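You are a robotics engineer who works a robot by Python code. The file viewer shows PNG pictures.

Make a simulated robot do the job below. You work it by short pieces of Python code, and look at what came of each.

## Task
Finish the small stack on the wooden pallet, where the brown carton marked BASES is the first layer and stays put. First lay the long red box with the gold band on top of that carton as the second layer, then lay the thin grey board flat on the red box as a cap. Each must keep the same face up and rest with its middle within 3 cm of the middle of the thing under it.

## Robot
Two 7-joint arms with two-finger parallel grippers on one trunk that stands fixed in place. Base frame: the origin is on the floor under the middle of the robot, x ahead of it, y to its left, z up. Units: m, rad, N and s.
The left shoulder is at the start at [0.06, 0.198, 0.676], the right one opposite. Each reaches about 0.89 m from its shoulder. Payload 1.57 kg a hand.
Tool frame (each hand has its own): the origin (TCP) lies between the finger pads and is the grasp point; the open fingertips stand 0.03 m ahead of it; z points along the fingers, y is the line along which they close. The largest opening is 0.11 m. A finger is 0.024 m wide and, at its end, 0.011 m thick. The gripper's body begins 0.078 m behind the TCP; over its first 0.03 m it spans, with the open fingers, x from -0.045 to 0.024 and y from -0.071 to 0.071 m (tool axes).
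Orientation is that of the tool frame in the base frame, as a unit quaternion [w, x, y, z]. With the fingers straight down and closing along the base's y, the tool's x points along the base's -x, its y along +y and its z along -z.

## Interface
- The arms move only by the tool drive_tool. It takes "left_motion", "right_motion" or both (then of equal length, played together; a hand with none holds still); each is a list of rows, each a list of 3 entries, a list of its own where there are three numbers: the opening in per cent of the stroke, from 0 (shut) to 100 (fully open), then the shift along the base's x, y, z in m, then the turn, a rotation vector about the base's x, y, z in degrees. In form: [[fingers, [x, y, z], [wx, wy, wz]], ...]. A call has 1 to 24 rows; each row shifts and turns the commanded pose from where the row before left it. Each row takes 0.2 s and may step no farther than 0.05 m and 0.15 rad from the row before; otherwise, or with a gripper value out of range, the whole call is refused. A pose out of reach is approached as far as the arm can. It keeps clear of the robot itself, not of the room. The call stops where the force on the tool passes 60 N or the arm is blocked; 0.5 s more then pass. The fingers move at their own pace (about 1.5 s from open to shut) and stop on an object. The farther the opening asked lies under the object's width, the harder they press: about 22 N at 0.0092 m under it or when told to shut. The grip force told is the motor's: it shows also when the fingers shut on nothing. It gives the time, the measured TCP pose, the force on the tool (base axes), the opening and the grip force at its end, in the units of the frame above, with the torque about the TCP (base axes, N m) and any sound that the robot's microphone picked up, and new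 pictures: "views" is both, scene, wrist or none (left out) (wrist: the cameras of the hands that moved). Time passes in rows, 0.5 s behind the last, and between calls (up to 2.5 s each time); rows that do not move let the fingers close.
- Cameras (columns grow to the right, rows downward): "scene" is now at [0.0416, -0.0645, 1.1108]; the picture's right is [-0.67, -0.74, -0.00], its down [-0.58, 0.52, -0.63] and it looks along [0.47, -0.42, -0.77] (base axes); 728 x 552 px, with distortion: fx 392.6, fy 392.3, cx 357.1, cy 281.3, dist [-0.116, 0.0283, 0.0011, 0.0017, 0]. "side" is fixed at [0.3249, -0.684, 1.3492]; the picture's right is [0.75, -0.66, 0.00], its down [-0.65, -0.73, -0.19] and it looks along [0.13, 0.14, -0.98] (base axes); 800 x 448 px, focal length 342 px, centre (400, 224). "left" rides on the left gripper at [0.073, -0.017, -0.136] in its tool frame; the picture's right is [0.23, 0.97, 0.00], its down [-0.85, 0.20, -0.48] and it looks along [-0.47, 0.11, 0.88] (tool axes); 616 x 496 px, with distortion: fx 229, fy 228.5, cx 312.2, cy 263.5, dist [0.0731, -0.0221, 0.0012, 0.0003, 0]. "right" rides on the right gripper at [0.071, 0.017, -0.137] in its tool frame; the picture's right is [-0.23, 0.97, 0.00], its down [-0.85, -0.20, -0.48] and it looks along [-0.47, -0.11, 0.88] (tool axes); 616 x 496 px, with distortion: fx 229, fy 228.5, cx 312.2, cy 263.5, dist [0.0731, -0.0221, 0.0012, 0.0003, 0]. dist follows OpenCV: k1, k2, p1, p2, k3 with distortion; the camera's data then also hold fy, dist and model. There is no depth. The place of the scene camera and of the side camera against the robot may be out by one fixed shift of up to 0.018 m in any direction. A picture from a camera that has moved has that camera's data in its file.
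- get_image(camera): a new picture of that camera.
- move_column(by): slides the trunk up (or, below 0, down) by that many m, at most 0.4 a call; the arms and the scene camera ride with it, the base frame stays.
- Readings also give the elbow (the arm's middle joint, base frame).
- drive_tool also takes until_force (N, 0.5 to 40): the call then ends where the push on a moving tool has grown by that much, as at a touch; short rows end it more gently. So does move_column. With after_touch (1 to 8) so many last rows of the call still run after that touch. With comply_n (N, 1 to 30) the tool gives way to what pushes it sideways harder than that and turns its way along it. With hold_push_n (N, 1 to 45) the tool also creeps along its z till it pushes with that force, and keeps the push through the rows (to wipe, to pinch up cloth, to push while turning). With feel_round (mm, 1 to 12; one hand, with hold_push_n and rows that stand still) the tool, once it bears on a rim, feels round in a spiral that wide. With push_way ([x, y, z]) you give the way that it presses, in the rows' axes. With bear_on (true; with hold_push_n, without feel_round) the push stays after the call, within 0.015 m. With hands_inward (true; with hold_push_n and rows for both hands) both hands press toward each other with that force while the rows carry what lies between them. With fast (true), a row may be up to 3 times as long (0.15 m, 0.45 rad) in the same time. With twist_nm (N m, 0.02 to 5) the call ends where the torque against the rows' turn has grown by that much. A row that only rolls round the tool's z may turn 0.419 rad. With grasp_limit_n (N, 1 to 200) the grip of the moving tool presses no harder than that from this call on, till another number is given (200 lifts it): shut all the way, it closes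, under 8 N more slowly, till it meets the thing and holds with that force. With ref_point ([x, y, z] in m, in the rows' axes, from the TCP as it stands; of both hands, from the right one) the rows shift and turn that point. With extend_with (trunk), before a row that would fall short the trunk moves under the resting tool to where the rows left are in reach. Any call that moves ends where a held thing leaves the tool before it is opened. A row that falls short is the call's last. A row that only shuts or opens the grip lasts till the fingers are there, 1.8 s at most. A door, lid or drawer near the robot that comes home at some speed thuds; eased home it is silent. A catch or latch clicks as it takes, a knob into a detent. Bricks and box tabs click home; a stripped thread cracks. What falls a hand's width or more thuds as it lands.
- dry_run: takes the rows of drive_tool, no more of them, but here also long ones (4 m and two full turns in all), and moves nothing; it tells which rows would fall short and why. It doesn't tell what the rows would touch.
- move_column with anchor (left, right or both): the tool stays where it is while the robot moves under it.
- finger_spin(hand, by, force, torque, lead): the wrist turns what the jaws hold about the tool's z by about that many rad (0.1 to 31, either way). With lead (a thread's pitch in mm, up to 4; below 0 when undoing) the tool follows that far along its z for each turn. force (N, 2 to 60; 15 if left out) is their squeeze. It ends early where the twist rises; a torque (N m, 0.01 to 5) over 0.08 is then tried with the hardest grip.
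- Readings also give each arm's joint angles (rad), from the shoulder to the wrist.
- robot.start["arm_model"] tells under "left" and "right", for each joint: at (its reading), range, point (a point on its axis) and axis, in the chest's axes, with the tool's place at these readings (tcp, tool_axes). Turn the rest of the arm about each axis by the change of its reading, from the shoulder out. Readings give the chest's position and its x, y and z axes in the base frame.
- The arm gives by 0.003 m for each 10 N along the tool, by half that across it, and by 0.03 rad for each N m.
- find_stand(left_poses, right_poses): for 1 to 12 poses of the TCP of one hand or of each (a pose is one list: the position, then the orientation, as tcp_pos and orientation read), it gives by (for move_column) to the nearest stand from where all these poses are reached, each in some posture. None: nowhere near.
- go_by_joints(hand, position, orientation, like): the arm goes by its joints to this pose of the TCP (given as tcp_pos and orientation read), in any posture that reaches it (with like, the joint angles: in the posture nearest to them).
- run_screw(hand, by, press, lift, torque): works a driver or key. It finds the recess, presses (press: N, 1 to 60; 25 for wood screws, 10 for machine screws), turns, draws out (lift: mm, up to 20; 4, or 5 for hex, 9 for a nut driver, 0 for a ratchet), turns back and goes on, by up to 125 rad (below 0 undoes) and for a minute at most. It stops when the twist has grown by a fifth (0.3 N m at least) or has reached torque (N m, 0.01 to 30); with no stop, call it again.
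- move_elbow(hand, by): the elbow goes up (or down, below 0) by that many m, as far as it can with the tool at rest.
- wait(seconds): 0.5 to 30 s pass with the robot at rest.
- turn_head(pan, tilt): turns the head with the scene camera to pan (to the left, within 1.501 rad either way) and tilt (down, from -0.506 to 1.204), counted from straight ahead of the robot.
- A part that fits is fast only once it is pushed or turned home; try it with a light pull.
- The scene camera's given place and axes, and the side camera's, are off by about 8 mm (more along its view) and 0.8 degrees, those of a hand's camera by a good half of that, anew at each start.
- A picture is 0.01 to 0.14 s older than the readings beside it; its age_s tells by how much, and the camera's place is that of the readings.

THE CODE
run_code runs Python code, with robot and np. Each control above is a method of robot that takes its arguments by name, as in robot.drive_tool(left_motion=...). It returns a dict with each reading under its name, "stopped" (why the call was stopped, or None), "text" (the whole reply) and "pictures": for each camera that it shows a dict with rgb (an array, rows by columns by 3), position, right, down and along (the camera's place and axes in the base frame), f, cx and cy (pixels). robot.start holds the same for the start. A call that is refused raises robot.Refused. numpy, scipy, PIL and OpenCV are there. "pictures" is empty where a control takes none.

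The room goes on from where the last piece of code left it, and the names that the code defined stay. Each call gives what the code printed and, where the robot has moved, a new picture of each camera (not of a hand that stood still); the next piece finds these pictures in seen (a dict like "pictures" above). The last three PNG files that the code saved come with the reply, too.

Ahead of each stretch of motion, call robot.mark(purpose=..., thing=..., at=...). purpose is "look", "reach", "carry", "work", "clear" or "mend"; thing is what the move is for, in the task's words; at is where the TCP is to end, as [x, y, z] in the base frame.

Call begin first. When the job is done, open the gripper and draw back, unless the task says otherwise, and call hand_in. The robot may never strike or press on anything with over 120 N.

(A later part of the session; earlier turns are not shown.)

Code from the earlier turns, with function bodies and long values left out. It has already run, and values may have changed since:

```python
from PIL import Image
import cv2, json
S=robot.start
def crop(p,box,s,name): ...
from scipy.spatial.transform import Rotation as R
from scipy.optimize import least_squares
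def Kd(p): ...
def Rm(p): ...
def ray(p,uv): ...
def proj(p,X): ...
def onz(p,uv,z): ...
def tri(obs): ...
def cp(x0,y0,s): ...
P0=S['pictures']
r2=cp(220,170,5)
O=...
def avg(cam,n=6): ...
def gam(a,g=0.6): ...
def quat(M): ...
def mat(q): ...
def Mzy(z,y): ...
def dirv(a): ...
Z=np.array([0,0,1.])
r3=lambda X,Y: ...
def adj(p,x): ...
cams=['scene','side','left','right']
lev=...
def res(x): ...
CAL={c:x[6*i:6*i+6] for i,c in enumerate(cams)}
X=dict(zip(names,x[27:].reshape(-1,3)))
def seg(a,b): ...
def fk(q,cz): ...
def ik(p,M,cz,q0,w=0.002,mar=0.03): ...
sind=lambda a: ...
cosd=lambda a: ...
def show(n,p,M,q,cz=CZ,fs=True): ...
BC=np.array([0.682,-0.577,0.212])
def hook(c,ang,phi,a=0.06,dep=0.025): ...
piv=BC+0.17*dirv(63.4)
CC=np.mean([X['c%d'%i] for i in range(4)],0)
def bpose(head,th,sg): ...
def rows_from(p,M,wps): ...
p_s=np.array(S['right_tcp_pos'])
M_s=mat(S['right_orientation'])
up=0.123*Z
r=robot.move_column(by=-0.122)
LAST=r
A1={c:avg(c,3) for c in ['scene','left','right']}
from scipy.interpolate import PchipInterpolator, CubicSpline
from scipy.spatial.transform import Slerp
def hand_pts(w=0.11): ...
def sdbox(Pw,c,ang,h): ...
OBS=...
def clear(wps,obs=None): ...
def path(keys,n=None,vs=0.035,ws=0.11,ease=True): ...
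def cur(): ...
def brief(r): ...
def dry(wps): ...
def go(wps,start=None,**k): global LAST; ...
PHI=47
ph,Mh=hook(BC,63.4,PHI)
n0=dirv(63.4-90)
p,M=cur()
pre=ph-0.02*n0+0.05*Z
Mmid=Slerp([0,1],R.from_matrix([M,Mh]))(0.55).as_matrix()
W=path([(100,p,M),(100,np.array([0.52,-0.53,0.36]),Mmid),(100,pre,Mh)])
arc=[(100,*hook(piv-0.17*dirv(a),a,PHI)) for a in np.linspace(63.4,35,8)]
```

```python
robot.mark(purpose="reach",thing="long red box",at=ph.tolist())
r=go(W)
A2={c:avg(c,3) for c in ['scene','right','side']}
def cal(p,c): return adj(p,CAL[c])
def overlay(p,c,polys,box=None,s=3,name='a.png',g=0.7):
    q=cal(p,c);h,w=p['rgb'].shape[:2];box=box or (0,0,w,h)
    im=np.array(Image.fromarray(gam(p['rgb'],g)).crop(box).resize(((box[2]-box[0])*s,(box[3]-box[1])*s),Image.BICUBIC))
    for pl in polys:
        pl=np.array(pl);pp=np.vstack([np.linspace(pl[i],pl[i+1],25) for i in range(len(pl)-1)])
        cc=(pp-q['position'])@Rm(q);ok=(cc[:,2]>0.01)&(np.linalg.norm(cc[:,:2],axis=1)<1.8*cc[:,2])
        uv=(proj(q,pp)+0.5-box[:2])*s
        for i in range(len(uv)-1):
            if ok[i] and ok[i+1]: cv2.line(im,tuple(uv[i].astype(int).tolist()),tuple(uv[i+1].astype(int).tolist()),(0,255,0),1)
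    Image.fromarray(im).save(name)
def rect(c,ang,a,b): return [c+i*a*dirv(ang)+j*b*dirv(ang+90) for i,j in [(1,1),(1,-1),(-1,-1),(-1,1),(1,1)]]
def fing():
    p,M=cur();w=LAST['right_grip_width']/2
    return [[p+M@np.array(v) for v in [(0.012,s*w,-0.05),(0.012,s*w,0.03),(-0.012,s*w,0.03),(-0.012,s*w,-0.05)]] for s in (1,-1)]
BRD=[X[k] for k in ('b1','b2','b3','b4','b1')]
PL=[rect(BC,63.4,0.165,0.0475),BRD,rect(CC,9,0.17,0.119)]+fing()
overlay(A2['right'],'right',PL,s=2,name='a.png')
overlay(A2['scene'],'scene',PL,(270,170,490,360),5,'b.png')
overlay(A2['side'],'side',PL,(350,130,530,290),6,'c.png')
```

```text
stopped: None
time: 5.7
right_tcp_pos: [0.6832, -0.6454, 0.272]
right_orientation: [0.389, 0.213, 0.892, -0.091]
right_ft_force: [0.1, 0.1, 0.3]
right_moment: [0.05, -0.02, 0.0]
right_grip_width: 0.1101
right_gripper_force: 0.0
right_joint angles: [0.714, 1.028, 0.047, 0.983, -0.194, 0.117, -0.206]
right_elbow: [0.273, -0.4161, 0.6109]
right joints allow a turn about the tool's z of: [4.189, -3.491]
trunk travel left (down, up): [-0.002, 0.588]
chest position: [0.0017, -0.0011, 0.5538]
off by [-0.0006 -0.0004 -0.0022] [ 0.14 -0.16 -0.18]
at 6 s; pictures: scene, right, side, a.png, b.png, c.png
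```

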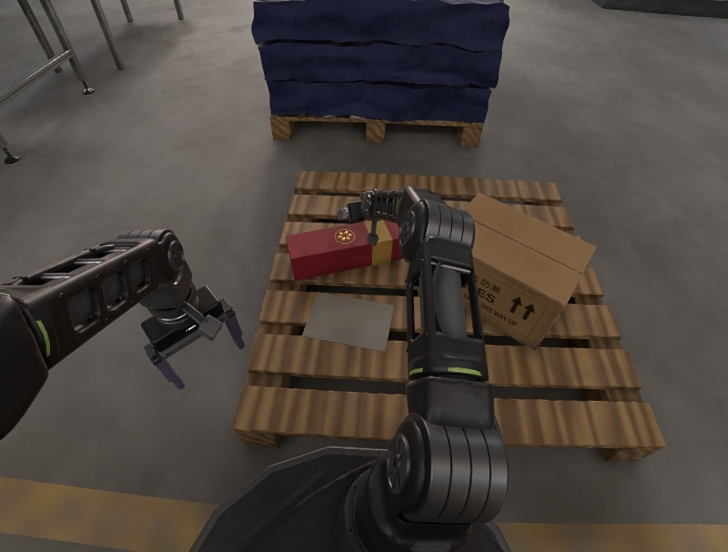

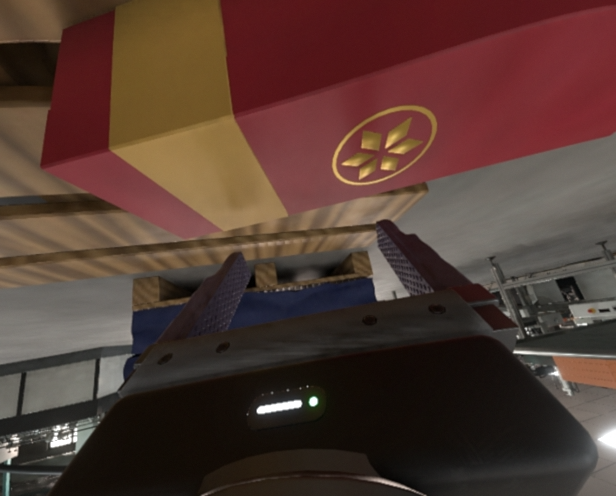

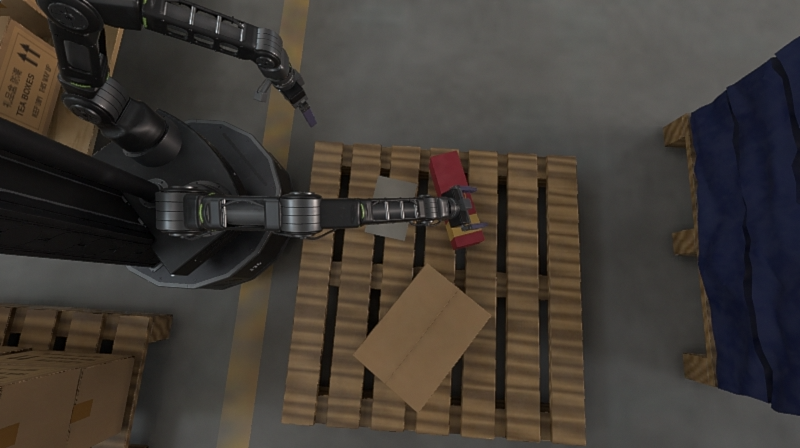

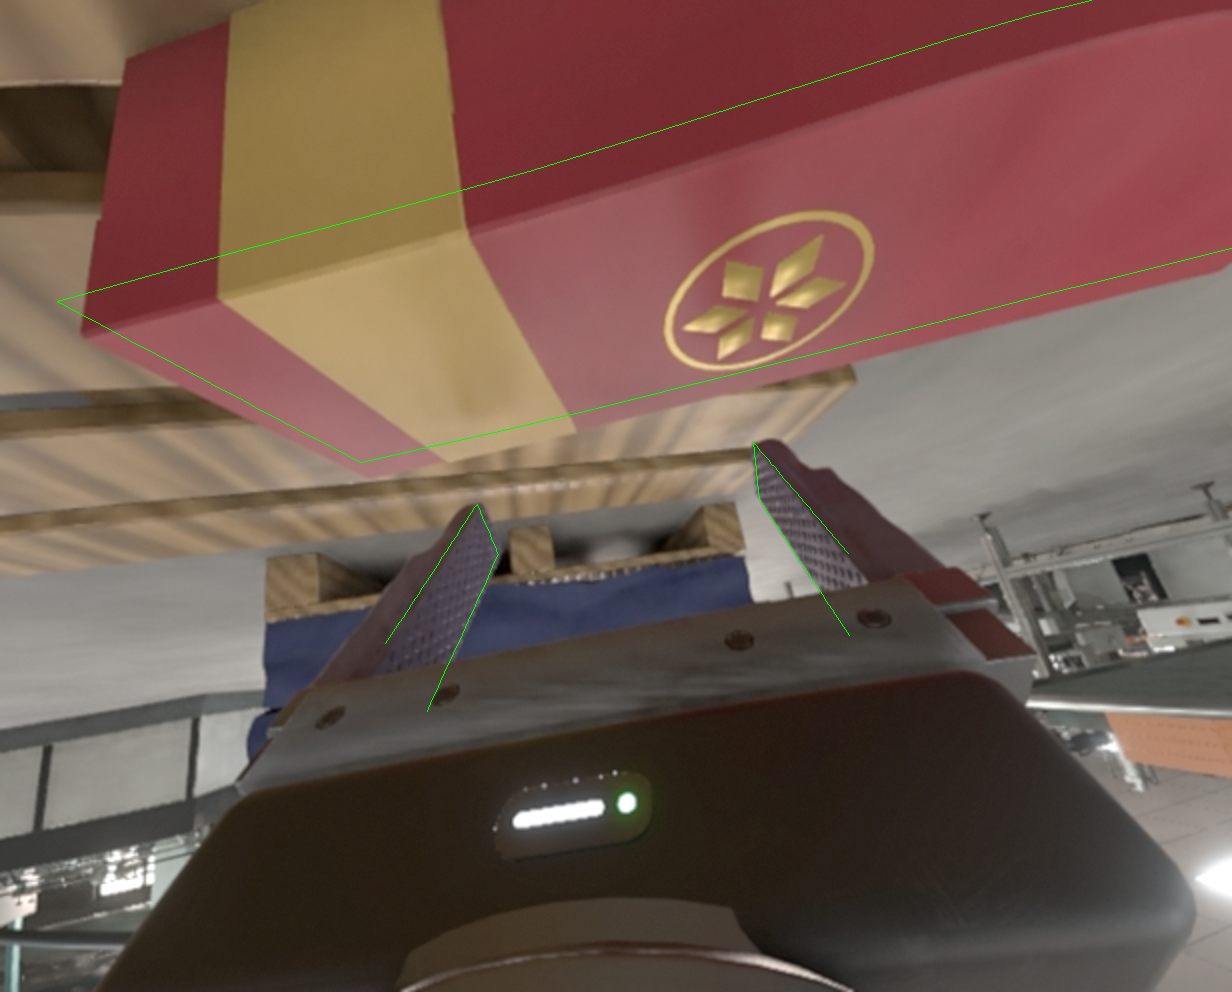

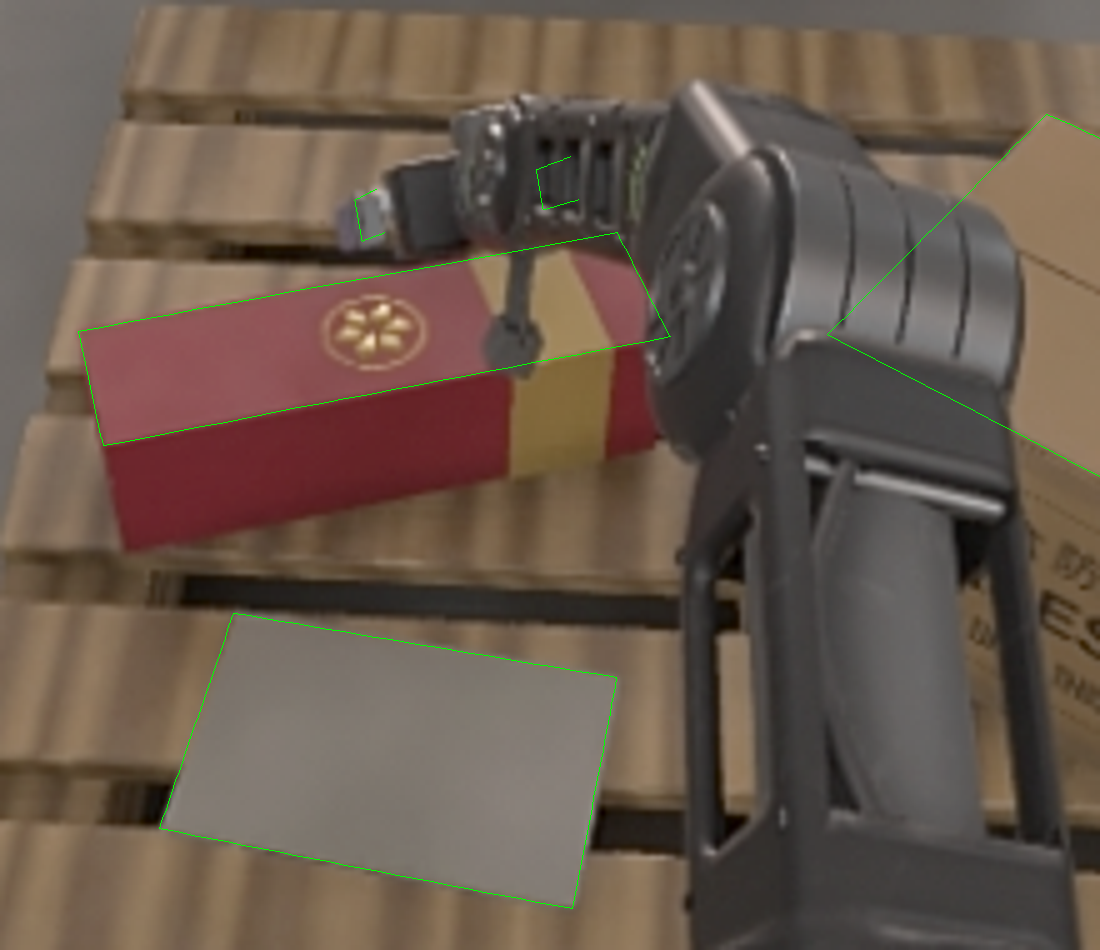

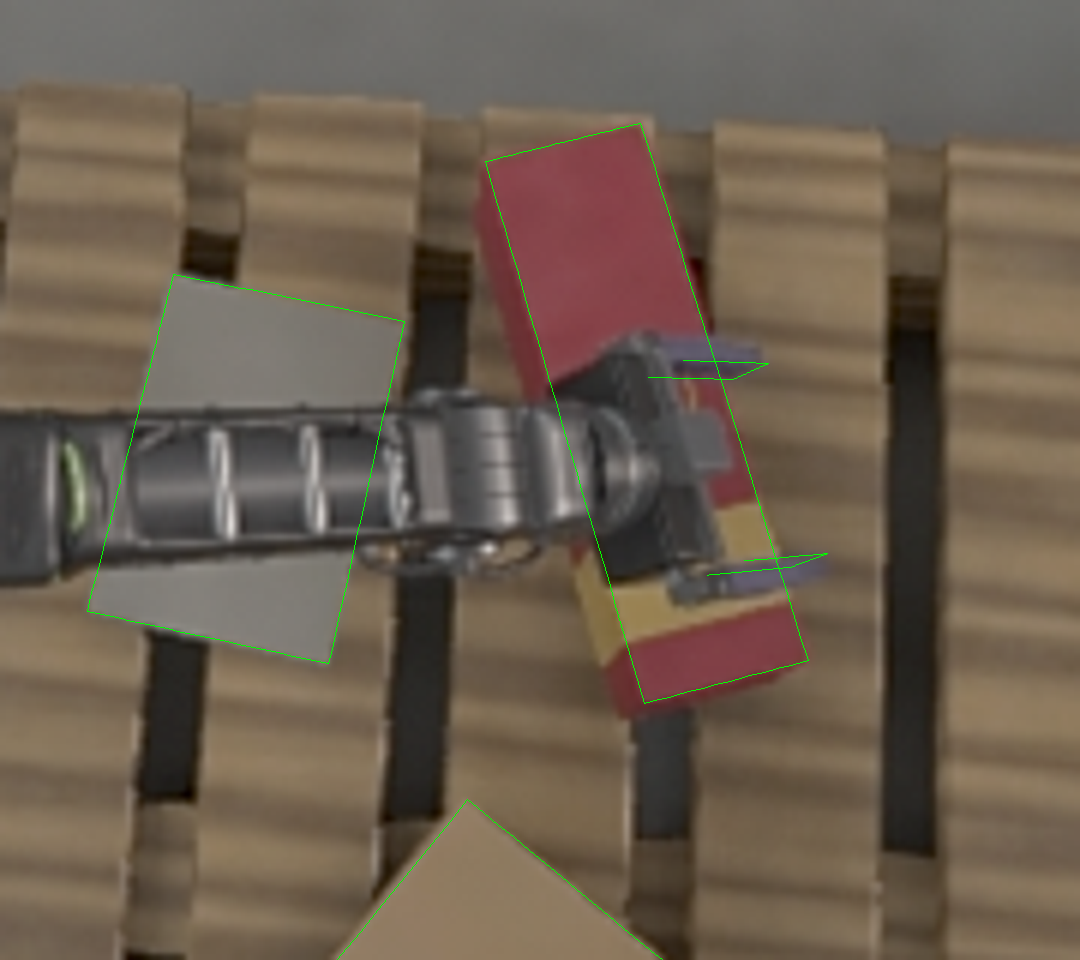

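```python
V={c:(c,P0[c]) for c in cams}; V['r2']=('right',A2['right']); V['s2']=('scene',A2['scene']); V['r1']=('right',A1['right']); V['l1']=('left',A1['left'])
a2=cp(0,0,2); s2=cp(270,170,5)
O['r4t']['r2']=a2(82,335);O['r3t']['r2']=a2(370,479);O['g1']['r2']=a2(469,232);O['g2']['r2']=a2(578,432);O['emb']['r2']=a2(767,305)
O['r4b']={'r2':a2(126,59),'right':r2(131,631)};lev['r4b']=0;X['r4b']=X['r4t']-0.095*Z
for k,v in dict(b1=(159,829),b2=(234,612),b3=(618,677),b4=(574,909),r1t=(103,446),r2t=(78,333),r1b=(126,552),emb=(374,331),c3=(1047,114)).items(): O[k]['s2']=s2(*v)
O['b4']['r1']=(324,227);O['b3']['r1']=(277,277);O['p0']['r1']=(539,221)
O['b4']['l1']=(76,45);O['b3']['l1']=(5,98);O['b1']['l1']=(182,196);O['p0']['l1']=(334,181)
TIP=[((0.012,-0.055,0.03),a2(479,504)),((-0.012,-0.055,0.03),a2(501,549)),((0.012,0.055,0.03),a2(752,444)),((-0.012,0.055,0.03),a2(757,494))]
p2_,M2_=cur()
def BA():
    global X,CAL,ZS
    names=list(O)
    def res(x):
        Cc={c:x[6*i:6*i+6] for i,c in enumerate(cams)};C={v:adj(p,Cc[c]) for v,(c,p) in V.items()}; zs=x[24:27]; Xs=x[27:].reshape(-1,3); r=[]
        for i,c in enumerate(cams):
            s=(0.010,0.012) if i<2 else (0.003,0.007)
            r+=list(x[6*i:6*i+3]/s[0])+list(x[6*i+3:6*i+6]/s[1])
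        for v in V:
            ii=[i for i,k in enumerate(names) if v in O[k]]
            r+=list(((proj(C[v],Xs[ii])-np.array([O[names[i]][v] for i in ii]))/(0.5 if v in ('scene','side','s2') else 0.9)).ravel())
        for k,p in zip(names,Xs): r.append((p[2]-zs[lev[k]]-(0.002 if k[0]=='b' else 0))/0.0005)
        for t,uv in TIP: r+=list((proj(C['r2'],p2_+M2_@np.array(t))[0]-uv)/1.5)
        return np.array(r)
    x0=np.r_[np.concatenate([CAL[c] for c in cams]),0.117,0.212,0.317,np.concatenate([X[k] for k in names])]
    sol=least_squares(res,x0,loss='soft_l1',x_scale=0.01);x=sol.x
    CAL={c:x[6*i:6*i+6] for i,c in enumerate(cams)};ZS=x[24:27];X=dict(zip(names,x[27:].reshape(-1,3)))
    print(CAL,ZS,np.sqrt(np.mean(sol.fun**2)),np.abs(sol.fun).max())
BA()
for k in X: print(k,X[k])
for a,b in [('b4','b1'),('b4','b3'),('r4t','r1t'),('r3t','r2t'),('r4t','r3t'),('g1','g2'),('c1','c0')]: seg(a,b)
```

```text
{'scene': array([-0.0045,  0.0036, -0.014 ,  0.0172, -0.003 , -0.0015]), 'side': array([ 0.003 , -0.0022, -0.0015, -0.0013,  0.0012, -0.0042]), 'left': array([-0.0065,  0.0017, -0.0015, -0.0249, -0.0091, -0.0104]), 'right': array([ 0.0018, -0.0034, -0.0066,  0.0004,  0.0101,  0.004 ])} [0.1215 0.2192 0.3208] 0.5843869451698916 3.5600150689340317
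b1 [ 0.549  -0.3133  0.1234]
b2 [ 0.6373 -0.4324  0.1235]
b3 [ 0.4597 -0.5633  0.1234]
b4 [ 0.3705 -0.4418  0.1235]
r1t [ 0.7134 -0.4098  0.2192]
r2t [ 0.7985 -0.4523  0.2191]
r3t [ 0.6521 -0.7472  0.2192]
r4t [ 0.5668 -0.7034  0.219 ]
r1b [ 0.7173 -0.4126  0.1215]
emb [ 0.6828 -0.5782  0.2193]
g1 [ 0.6084 -0.6195  0.2191]
g2 [ 0.6941 -0.6632  0.2192]
g1b [ 0.612  -0.623   0.1215]
c1 [ 0.1085 -0.732   0.3208]
c3 [ 0.4822 -0.9151  0.3209]
p0 [ 0.456  -0.0464  0.1214]
p1 [ 0.5323 -0.1212  0.1214]
p2 [ 0.5604 -0.15    0.1215]
p3 [ 0.639  -0.2256  0.1215]
p4 [ 0.6657 -0.2538  0.1214]
p5 [ 0.745  -0.3297  0.1214]
e1 [ 0.3917 -0.4733  0.1215]
e2 [ 0.4141 -0.5035  0.1214]
c0 [ 0.4455 -0.6803  0.3208]
c2 [ 0.1462 -0.968   0.3208]
r4b [ 0.5682 -0.7073  0.1215]
b4 b1 0.22 35.7
b4 b3 0.1507 -53.7
r4t r1t 0.3282 63.5
r3t r2t 0.3292 63.6
r4t r3t 0.0959 -27.2
g1 g2 0.0962 -27.0
c1 c0 0.341 8.7
at 6 s; pictures: none, as the robot has not moved
```

```python
BC=np.array([0.6835,-0.579,0.2185]);CC=np.mean([X['c%d'%i] for i in range(4)],0);ZP=0.1215
piv=BC+0.17*dirv(63.4)
OBS['carton']=(np.r_[CC[:2],0.221],9,np.array([0.17,0.12,0.1]));OBS['box']=(BC-0.048*Z,63.4,np.array([0.165,0.0475,0.048]));OBS['pallet']=(np.array([0.45,-0.73,ZP/2]),45,np.array([0.5,0.5,ZP/2]))
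ph,Mh=hook(BC,63.4,PHI)
p,M=cur()
W=path([(100,p,M),(100,ph+0.003*n0+0.02*Z,Mh),(100,ph+0.007*n0+0.001*Z,Mh)],n=5)
print(clear(W),dry(W))
go(W)
arc=[(100,*hook(piv-0.17*dirv(a),a,PHI)) for a in np.linspace(63.4,50,8)]
robot.mark(purpose="work",thing="long red box (pull it within reach)",at=hook(piv-0.17*dirv(36),36,PHI)[0].tolist())
go(arc,until_force=25)
```

```text
{'box/cam': (0.051, 4), 'box/finger': (0.006, 4), 'box/body': (0.049, 4)} every row is in reach
stopped: None
time: 7.8
right_tcp_pos: [0.709, -0.6598, 0.2323]
right_orientation: [0.388, 0.212, 0.892, -0.092]
right_ft_force: [0.4, 0.4, -0.2]
right_moment: [0.0, 0.05, 0.03]
right_grip_width: 0.1101
right_gripper_force: 0.0
right_joint angles: [0.728, 1.311, 0.115, 0.543, -0.197, 0.274, -0.276]
right_elbow: [0.2903, -0.4014, 0.5271]
right joints allow a turn about the tool's z of: [3.84, -3.142]
trunk travel left (down, up): [-0.002, 0.588]
chest position: [0.0017, -0.0011, 0.5538]
off by [-0.0004 -0.0007  0.0006] [ 0.01 -0.02 -0.13]
stopped: None
time: 10.7
right_tcp_pos: [0.6536, -0.6331, 0.234]
right_orientation: [0.374, 0.308, 0.864, -0.136]
right_ft_force: [0.4, -0.3, 2.2]
right_moment: [-0.15, 0.09, 0.03]
right_grip_width: 0.1101
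right_gripper_force: 0.0
right_joint angles: [0.403, 1.079, -0.464, 1.157, 0.03, -0.068, 0.126]
right_elbow: [0.3175, -0.3589, 0.6189]
right joints allow a turn about the tool's z of: [5.76, -5.585]
trunk travel left (down, up): [-0.002, 0.588]
chest position: [0.0017, -0.0009, 0.5538]
off by [0.002  0.0035 0.0033] [-0.14  0.24  0.64]
at 11 s; pictures: scene, right, side
```

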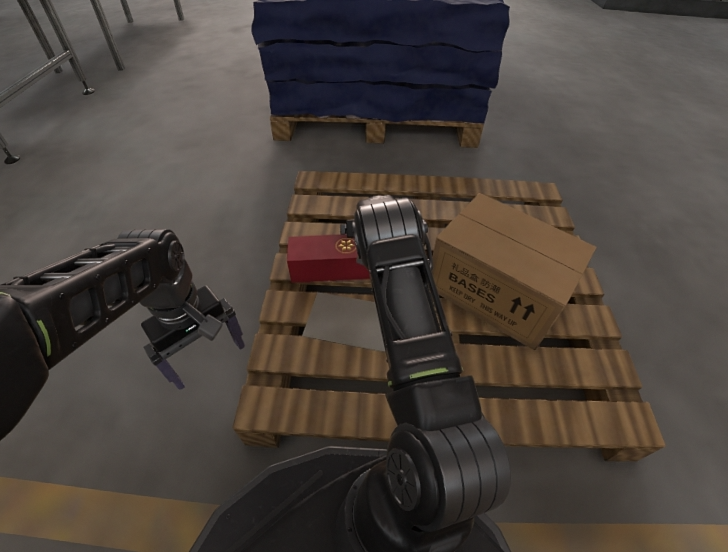

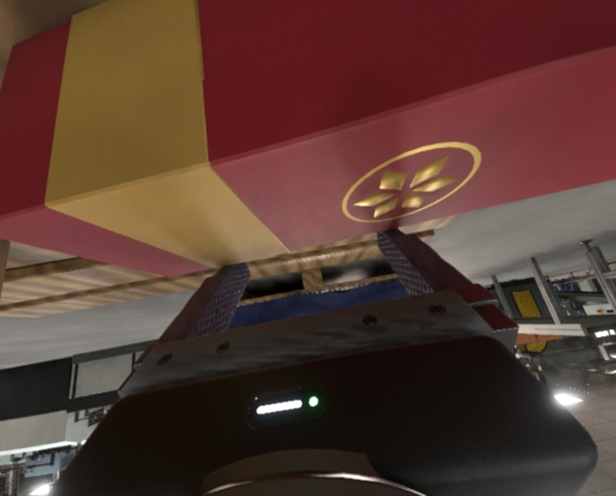

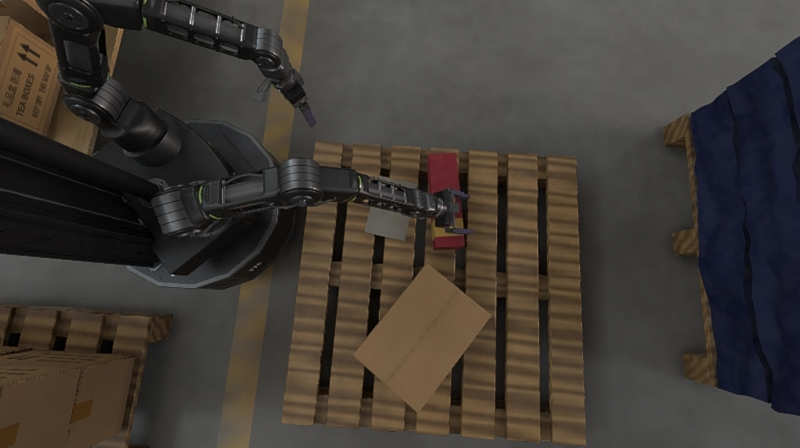

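```python
A3={c:avg(c,3) for c in ['scene','right','side','left']}
def boxw(c,ang):
    t=rect(c,ang,0.165,0.0478);b=[q-0.096*Z for q in t];return [t,b]+[[t[i],b[i]] for i in range(4)]
c=piv-0.17*dirv(50.6)
PL=boxw(c,50.6)+[[X[k] for k in ('b1','b2','b3','b4','b1')],rect(CC,9,0.17,0.119)]
overlay(A3['left'],'left',PL,(0,20,280,340),s=4,name='a.png')
overlay(A3['right'],'right',PL+fing(),None,2,'b.png')
overlay(A3['side'],'side',PL,(350,130,530,290),6,'c.png')
```

```text
at 11 s; pictures: a.png, b.png, c.png
```

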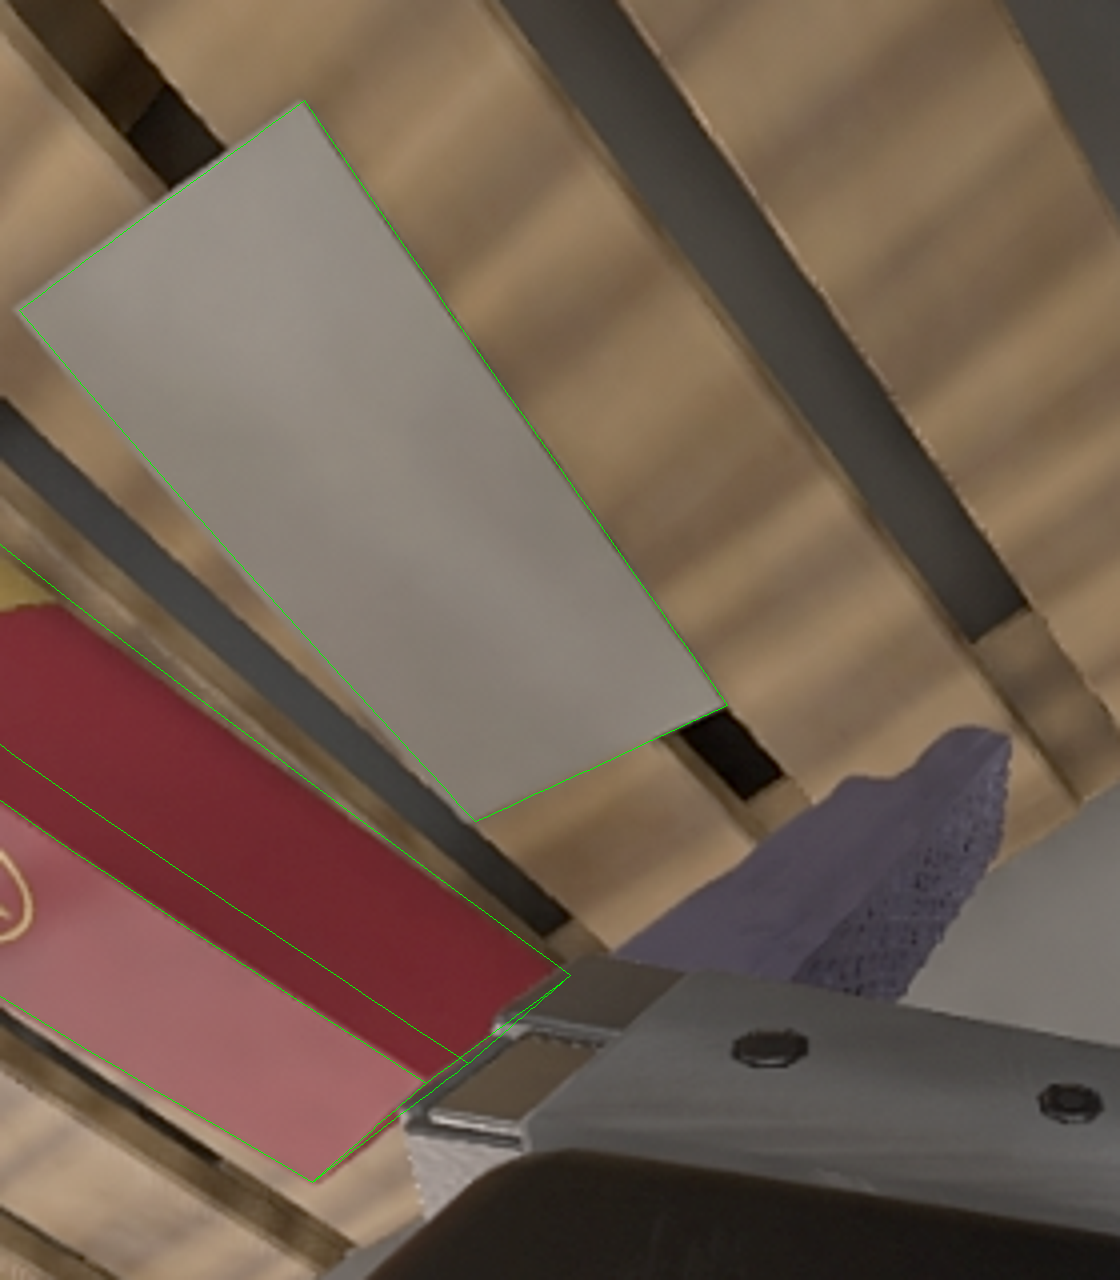

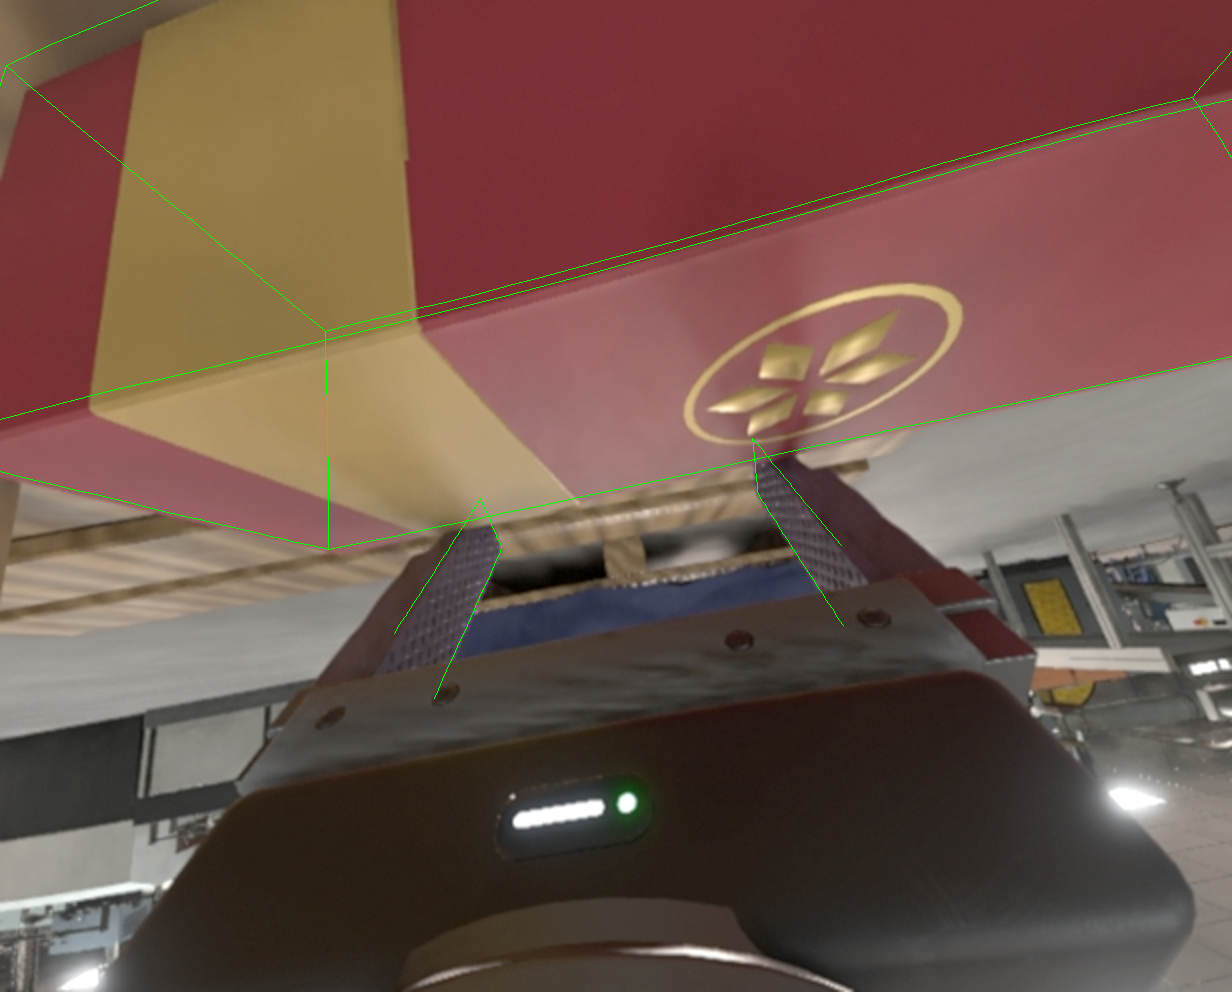

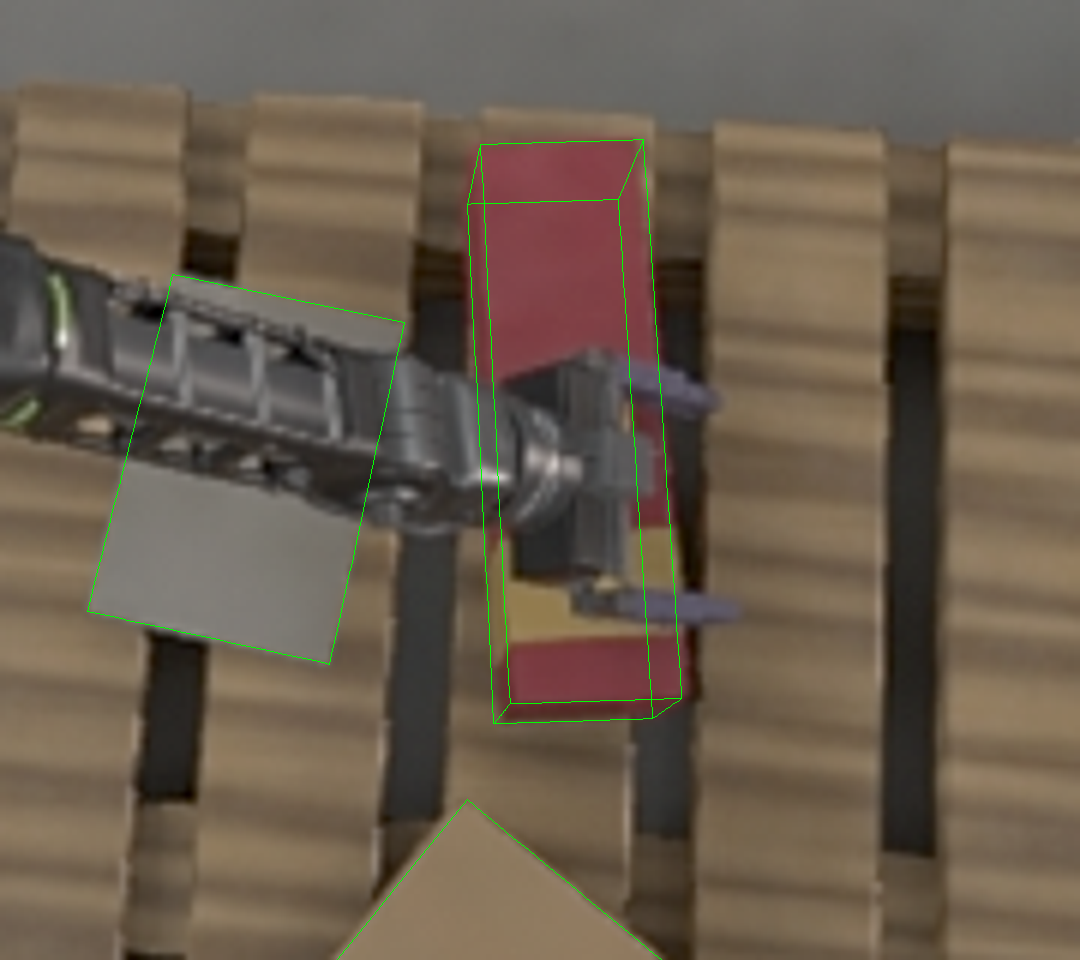

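```python
arc=[(100,*hook(piv-0.17*dirv(a),a,PHI)) for a in np.linspace(50,34.5,9)[1:]]
print(clear(arc,{'carton':OBS['carton']}),dry(arc))
go(arc,until_force=18)
A4={c:avg(c,3) for c in ['scene','right','side','left']}
c=piv-0.17*dirv(35.5)
PL=boxw(c,35.5)+[[X[k] for k in ('b1','b2','b3','b4','b1')],rect(CC,9,0.17,0.119)]
overlay(A4['left'],'left',PL,(0,20,280,340),s=4,name='a.png')
overlay(A4['right'],'right',PL+fing(),None,2,'b.png')
overlay(A4['side'],'side',PL,(350,130,530,290),6,'c.png')
```

```text
{} every row is in reach
stopped: None
time: 13.7
right_tcp_pos: [0.5986, -0.6011, 0.233]
right_orientation: [0.352, 0.426, 0.811, -0.19]
right_ft_force: [2.7, -1.1, 6.9]
right_moment: [-0.22, 0.28, 0.18]
right_grip_width: 0.1098
right_gripper_force: 0.1
right_joint angles: [0.009, 1.182, -0.916, 1.445, 0.438, -0.112, 0.328]
right_elbow: [0.353, -0.2635, 0.6338]
right joints allow a turn about the tool's z of: [5.236, -5.76]
trunk travel left (down, up): [-0.002, 0.588]
chest position: [0.0016, -0.0006, 0.5538]
off by [-0.0009 -0.001   0.0023] [-0.41  0.29 -0.13]
at 14 s; pictures: scene, right, side, a.png, b.png, c.png
```

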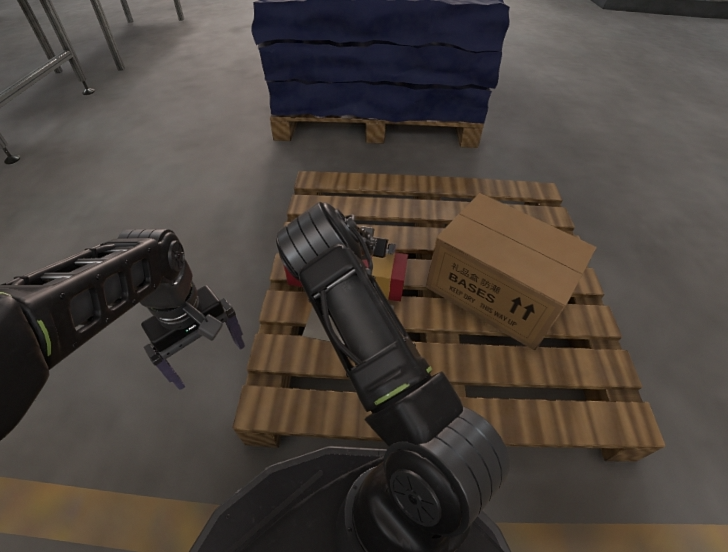

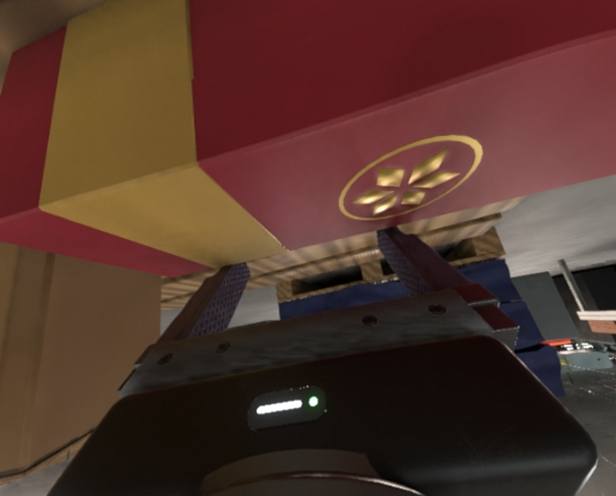

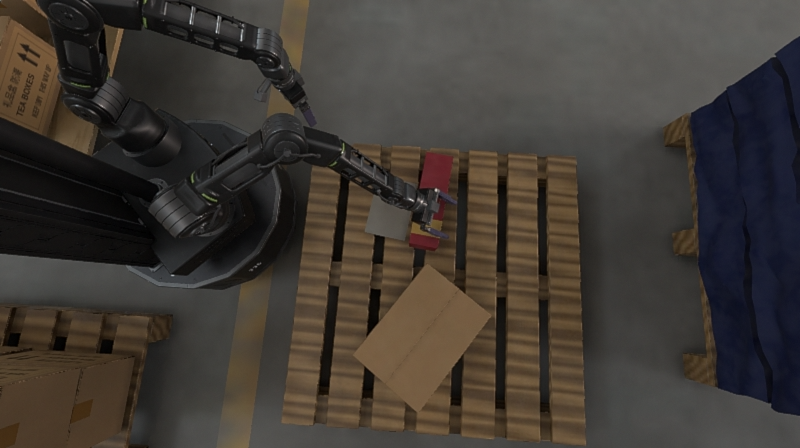

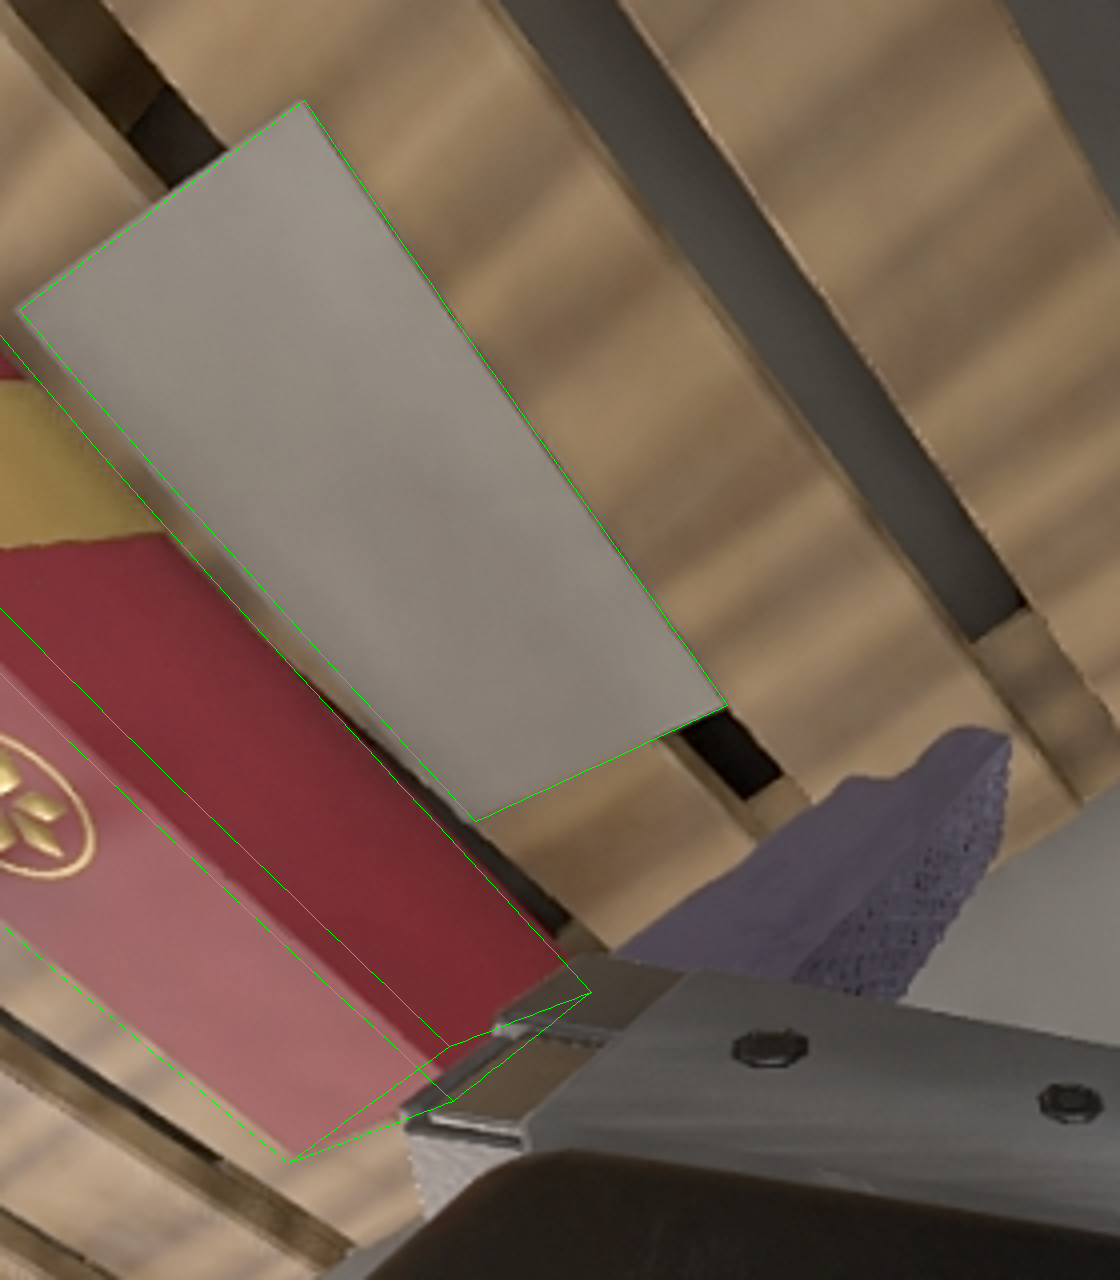

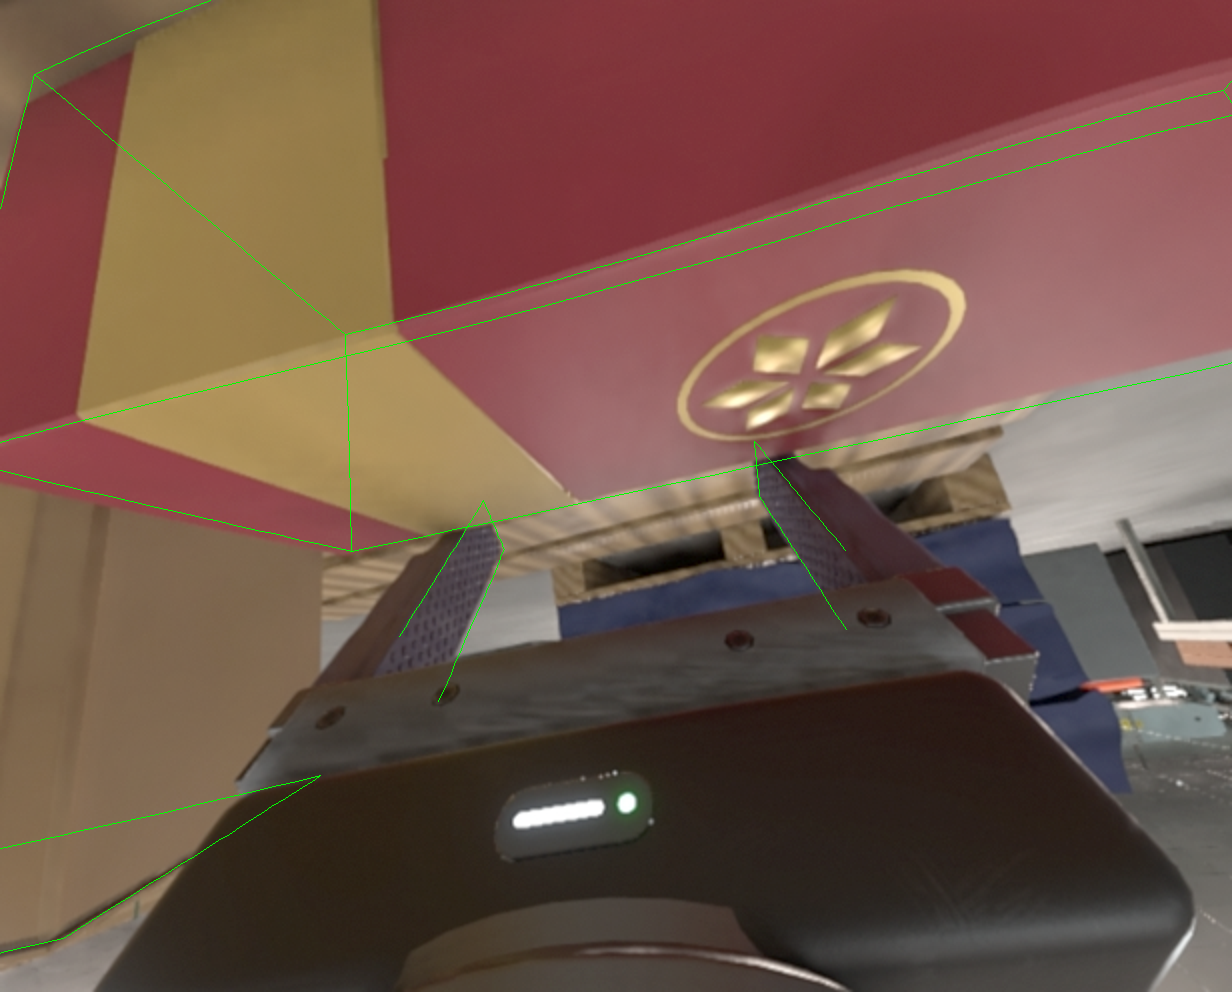

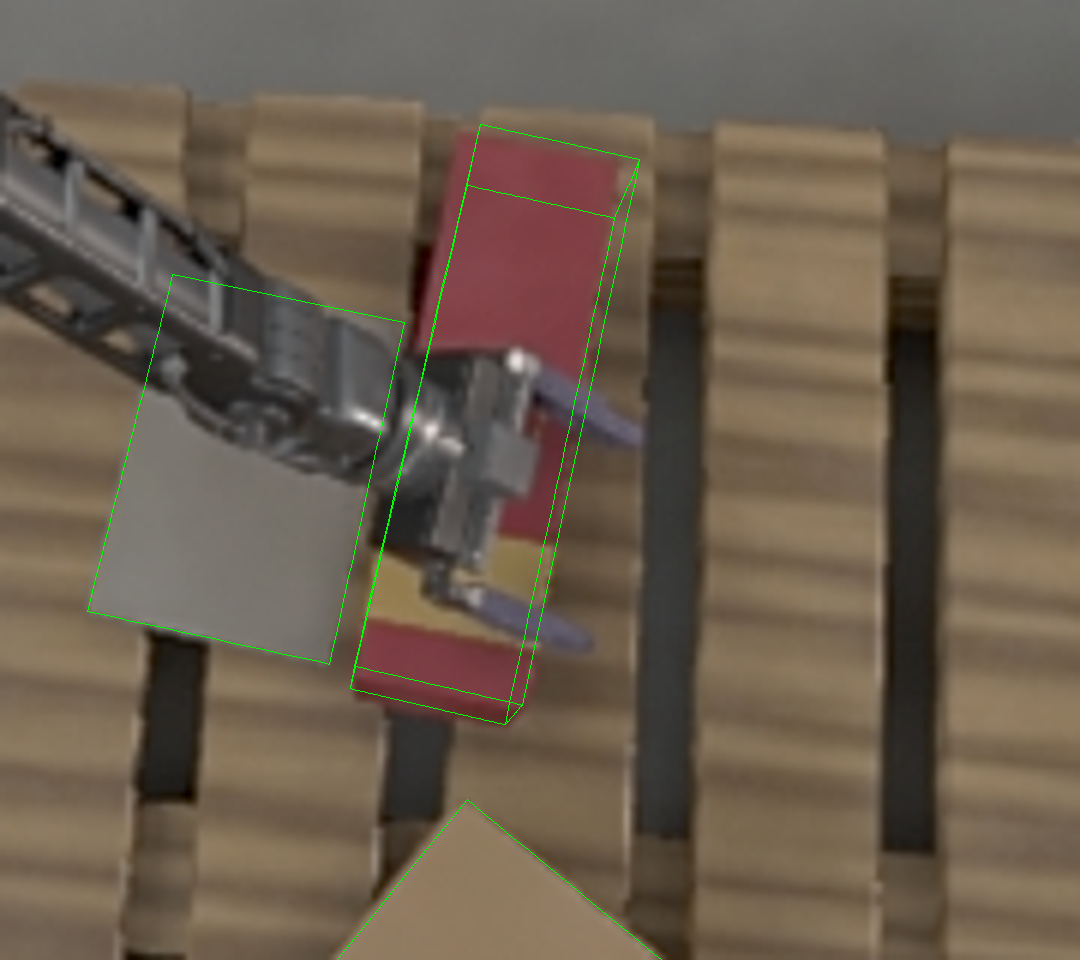

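```python
sd4=cp(350,130,6);q=cal(A4['side'],'side')
cs=np.array([onz(q,sd4(*v),0.2185) for v in [(459,133),(620,162),(533,702),(365,672)]]);print(cs)
c=cs.mean(0);d=cs[0]+cs[1]-cs[2]-cs[3];ang=np.degrees(np.arctan2(d[1],d[0]));print(c,ang)
print(onz(cal(A4['right'],'right'),a2(808,368),0.219))
OBS['box']=(c-0.048*Z,ang,np.array([0.165,0.0478,0.048]))
PSI=22
def gM(ang,psi=PSI): return Mzy(dirv(ang)*sind(psi)-Z*cosd(psi),dirv(ang+90))
Mg=gM(ang);pg=np.r_[c[:2],0.174]-0.02*dirv(ang)
hov=pg-0.03*dirv(ang)+0.098*Z
p,M=cur();sl=Slerp([0,1],R.from_matrix([M,Mg]))
nn=dirv(ang-90)
W=path([(100,p,M),(100,p+0.03*Z+0.006*nn,sl(0.03).as_matrix()),(100,(p+hov)/2+0.045*Z+0.01*dirv(ang),sl(0.35).as_matrix()),(100,hov+0.02*Z,sl(0.8).as_matrix()),(100,hov,Mg)],ws=0.12,vs=0.025)
print(len(W),clear(W),dry(W+[(100,pg,Mg)]))
print(clear([(100,pg,Mg)]))
pl=CC+(0.174-ZP)*Z
for b in (3,0,-5,-10): print(b,dry([W[5],W[10],W[-1],(100,pg,Mg),(100,pg+0.25*Z,Mg),(100,pl-0.02*dirv(b)+0.04*Z,gM(b)),(100,pl-0.02*dirv(b),gM(b))]))
```

```text
[[ 0.7148 -0.3868  0.2185]
 [ 0.7736 -0.4623  0.2185]
 [ 0.5204 -0.6631  0.2185]
 [ 0.4613 -0.5889  0.2185]]
[ 0.6175 -0.5253  0.2185] 38.49943218345602
[ 0.6086 -0.5215  0.219 ]
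17 {'carton/cam': (0.055, 16), 'box/finger': (0.005, 0), 'box/body': (0.059, 0)} every row is in reach
{'carton/cam': (0.057, 0), 'box/cam': (0.035, 0), 'box/finger': (0.007, 0), 'box/body': (0.019, 0), 'box/neck': (0.055, 0), 'pallet/finger': (0.02, 0)}
3 right hand would fall short: row 6 (row 6: joint 6 at its end (1 is at the shoulder); short by 0.021 m and 0.035 rad; another posture of the arm reaches the last pose; with extend_with the robot looks for a place from which the rows are in reach)
0 every row is in reach
-5 every row is in reach
-10 every row is in reach
at 14 s; pictures: scene, side
```

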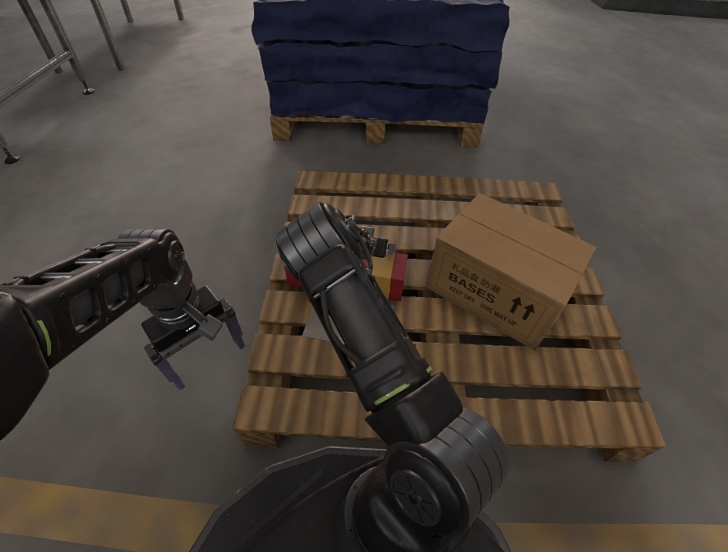

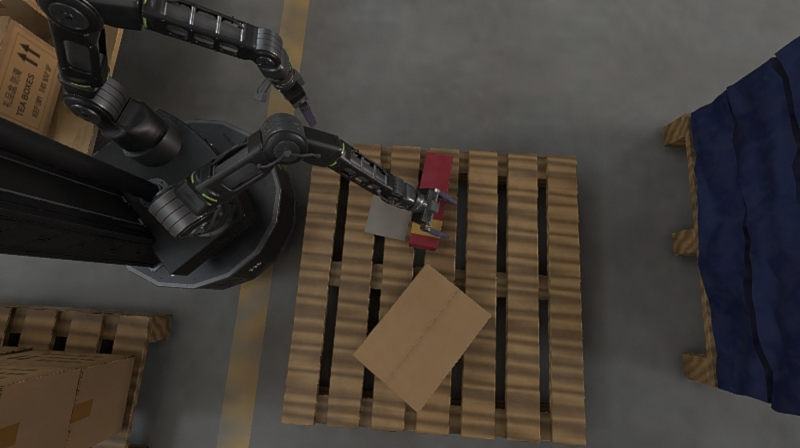

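```python
robot.mark(purpose="reach",thing="long red box",at=pg.tolist())
go(W)
A5={c_:avg(c_,3) for c_ in ['scene','right','side']}
BRD=[X[k] for k in ('b1','b2','b3','b4','b1')]
PL=[rect(c,ang,0.165,0.0478),BRD,rect(CC,9,0.17,0.119)]
overlay(A5['right'],'right',PL+fing(),None,2,'b.png')
overlay(A5['side'],'side',PL+fing(),(350,130,530,290),6,'c.png')
```

```text
stopped: None
time: 17.4
right_tcp_pos: [0.5765, -0.5572, 0.2679]
right_orientation: [0.18, -0.317, 0.929, 0.068]
right_ft_force: [0.5, 0.2, -0.1]
right_moment: [0.01, -0.03, 0.02]
right_grip_width: 0.11
right_gripper_force: 0.1
right_joint angles: [1.007, 1.035, 0.613, 0.885, -0.452, 1.042, -1.272]
right_elbow: [0.2307, -0.4543, 0.5977]
right joints allow a turn about the tool's z of: [4.712, -1.92]
trunk travel left (down, up): [-0.002, 0.588]
chest position: [0.0016, -0.0012, 0.5534]
off by [-0.0019 -0.0008 -0.0041] [ 0.66  0.3  -0.68]
at 17 s; pictures: scene, right, side, b.png, c.png
```

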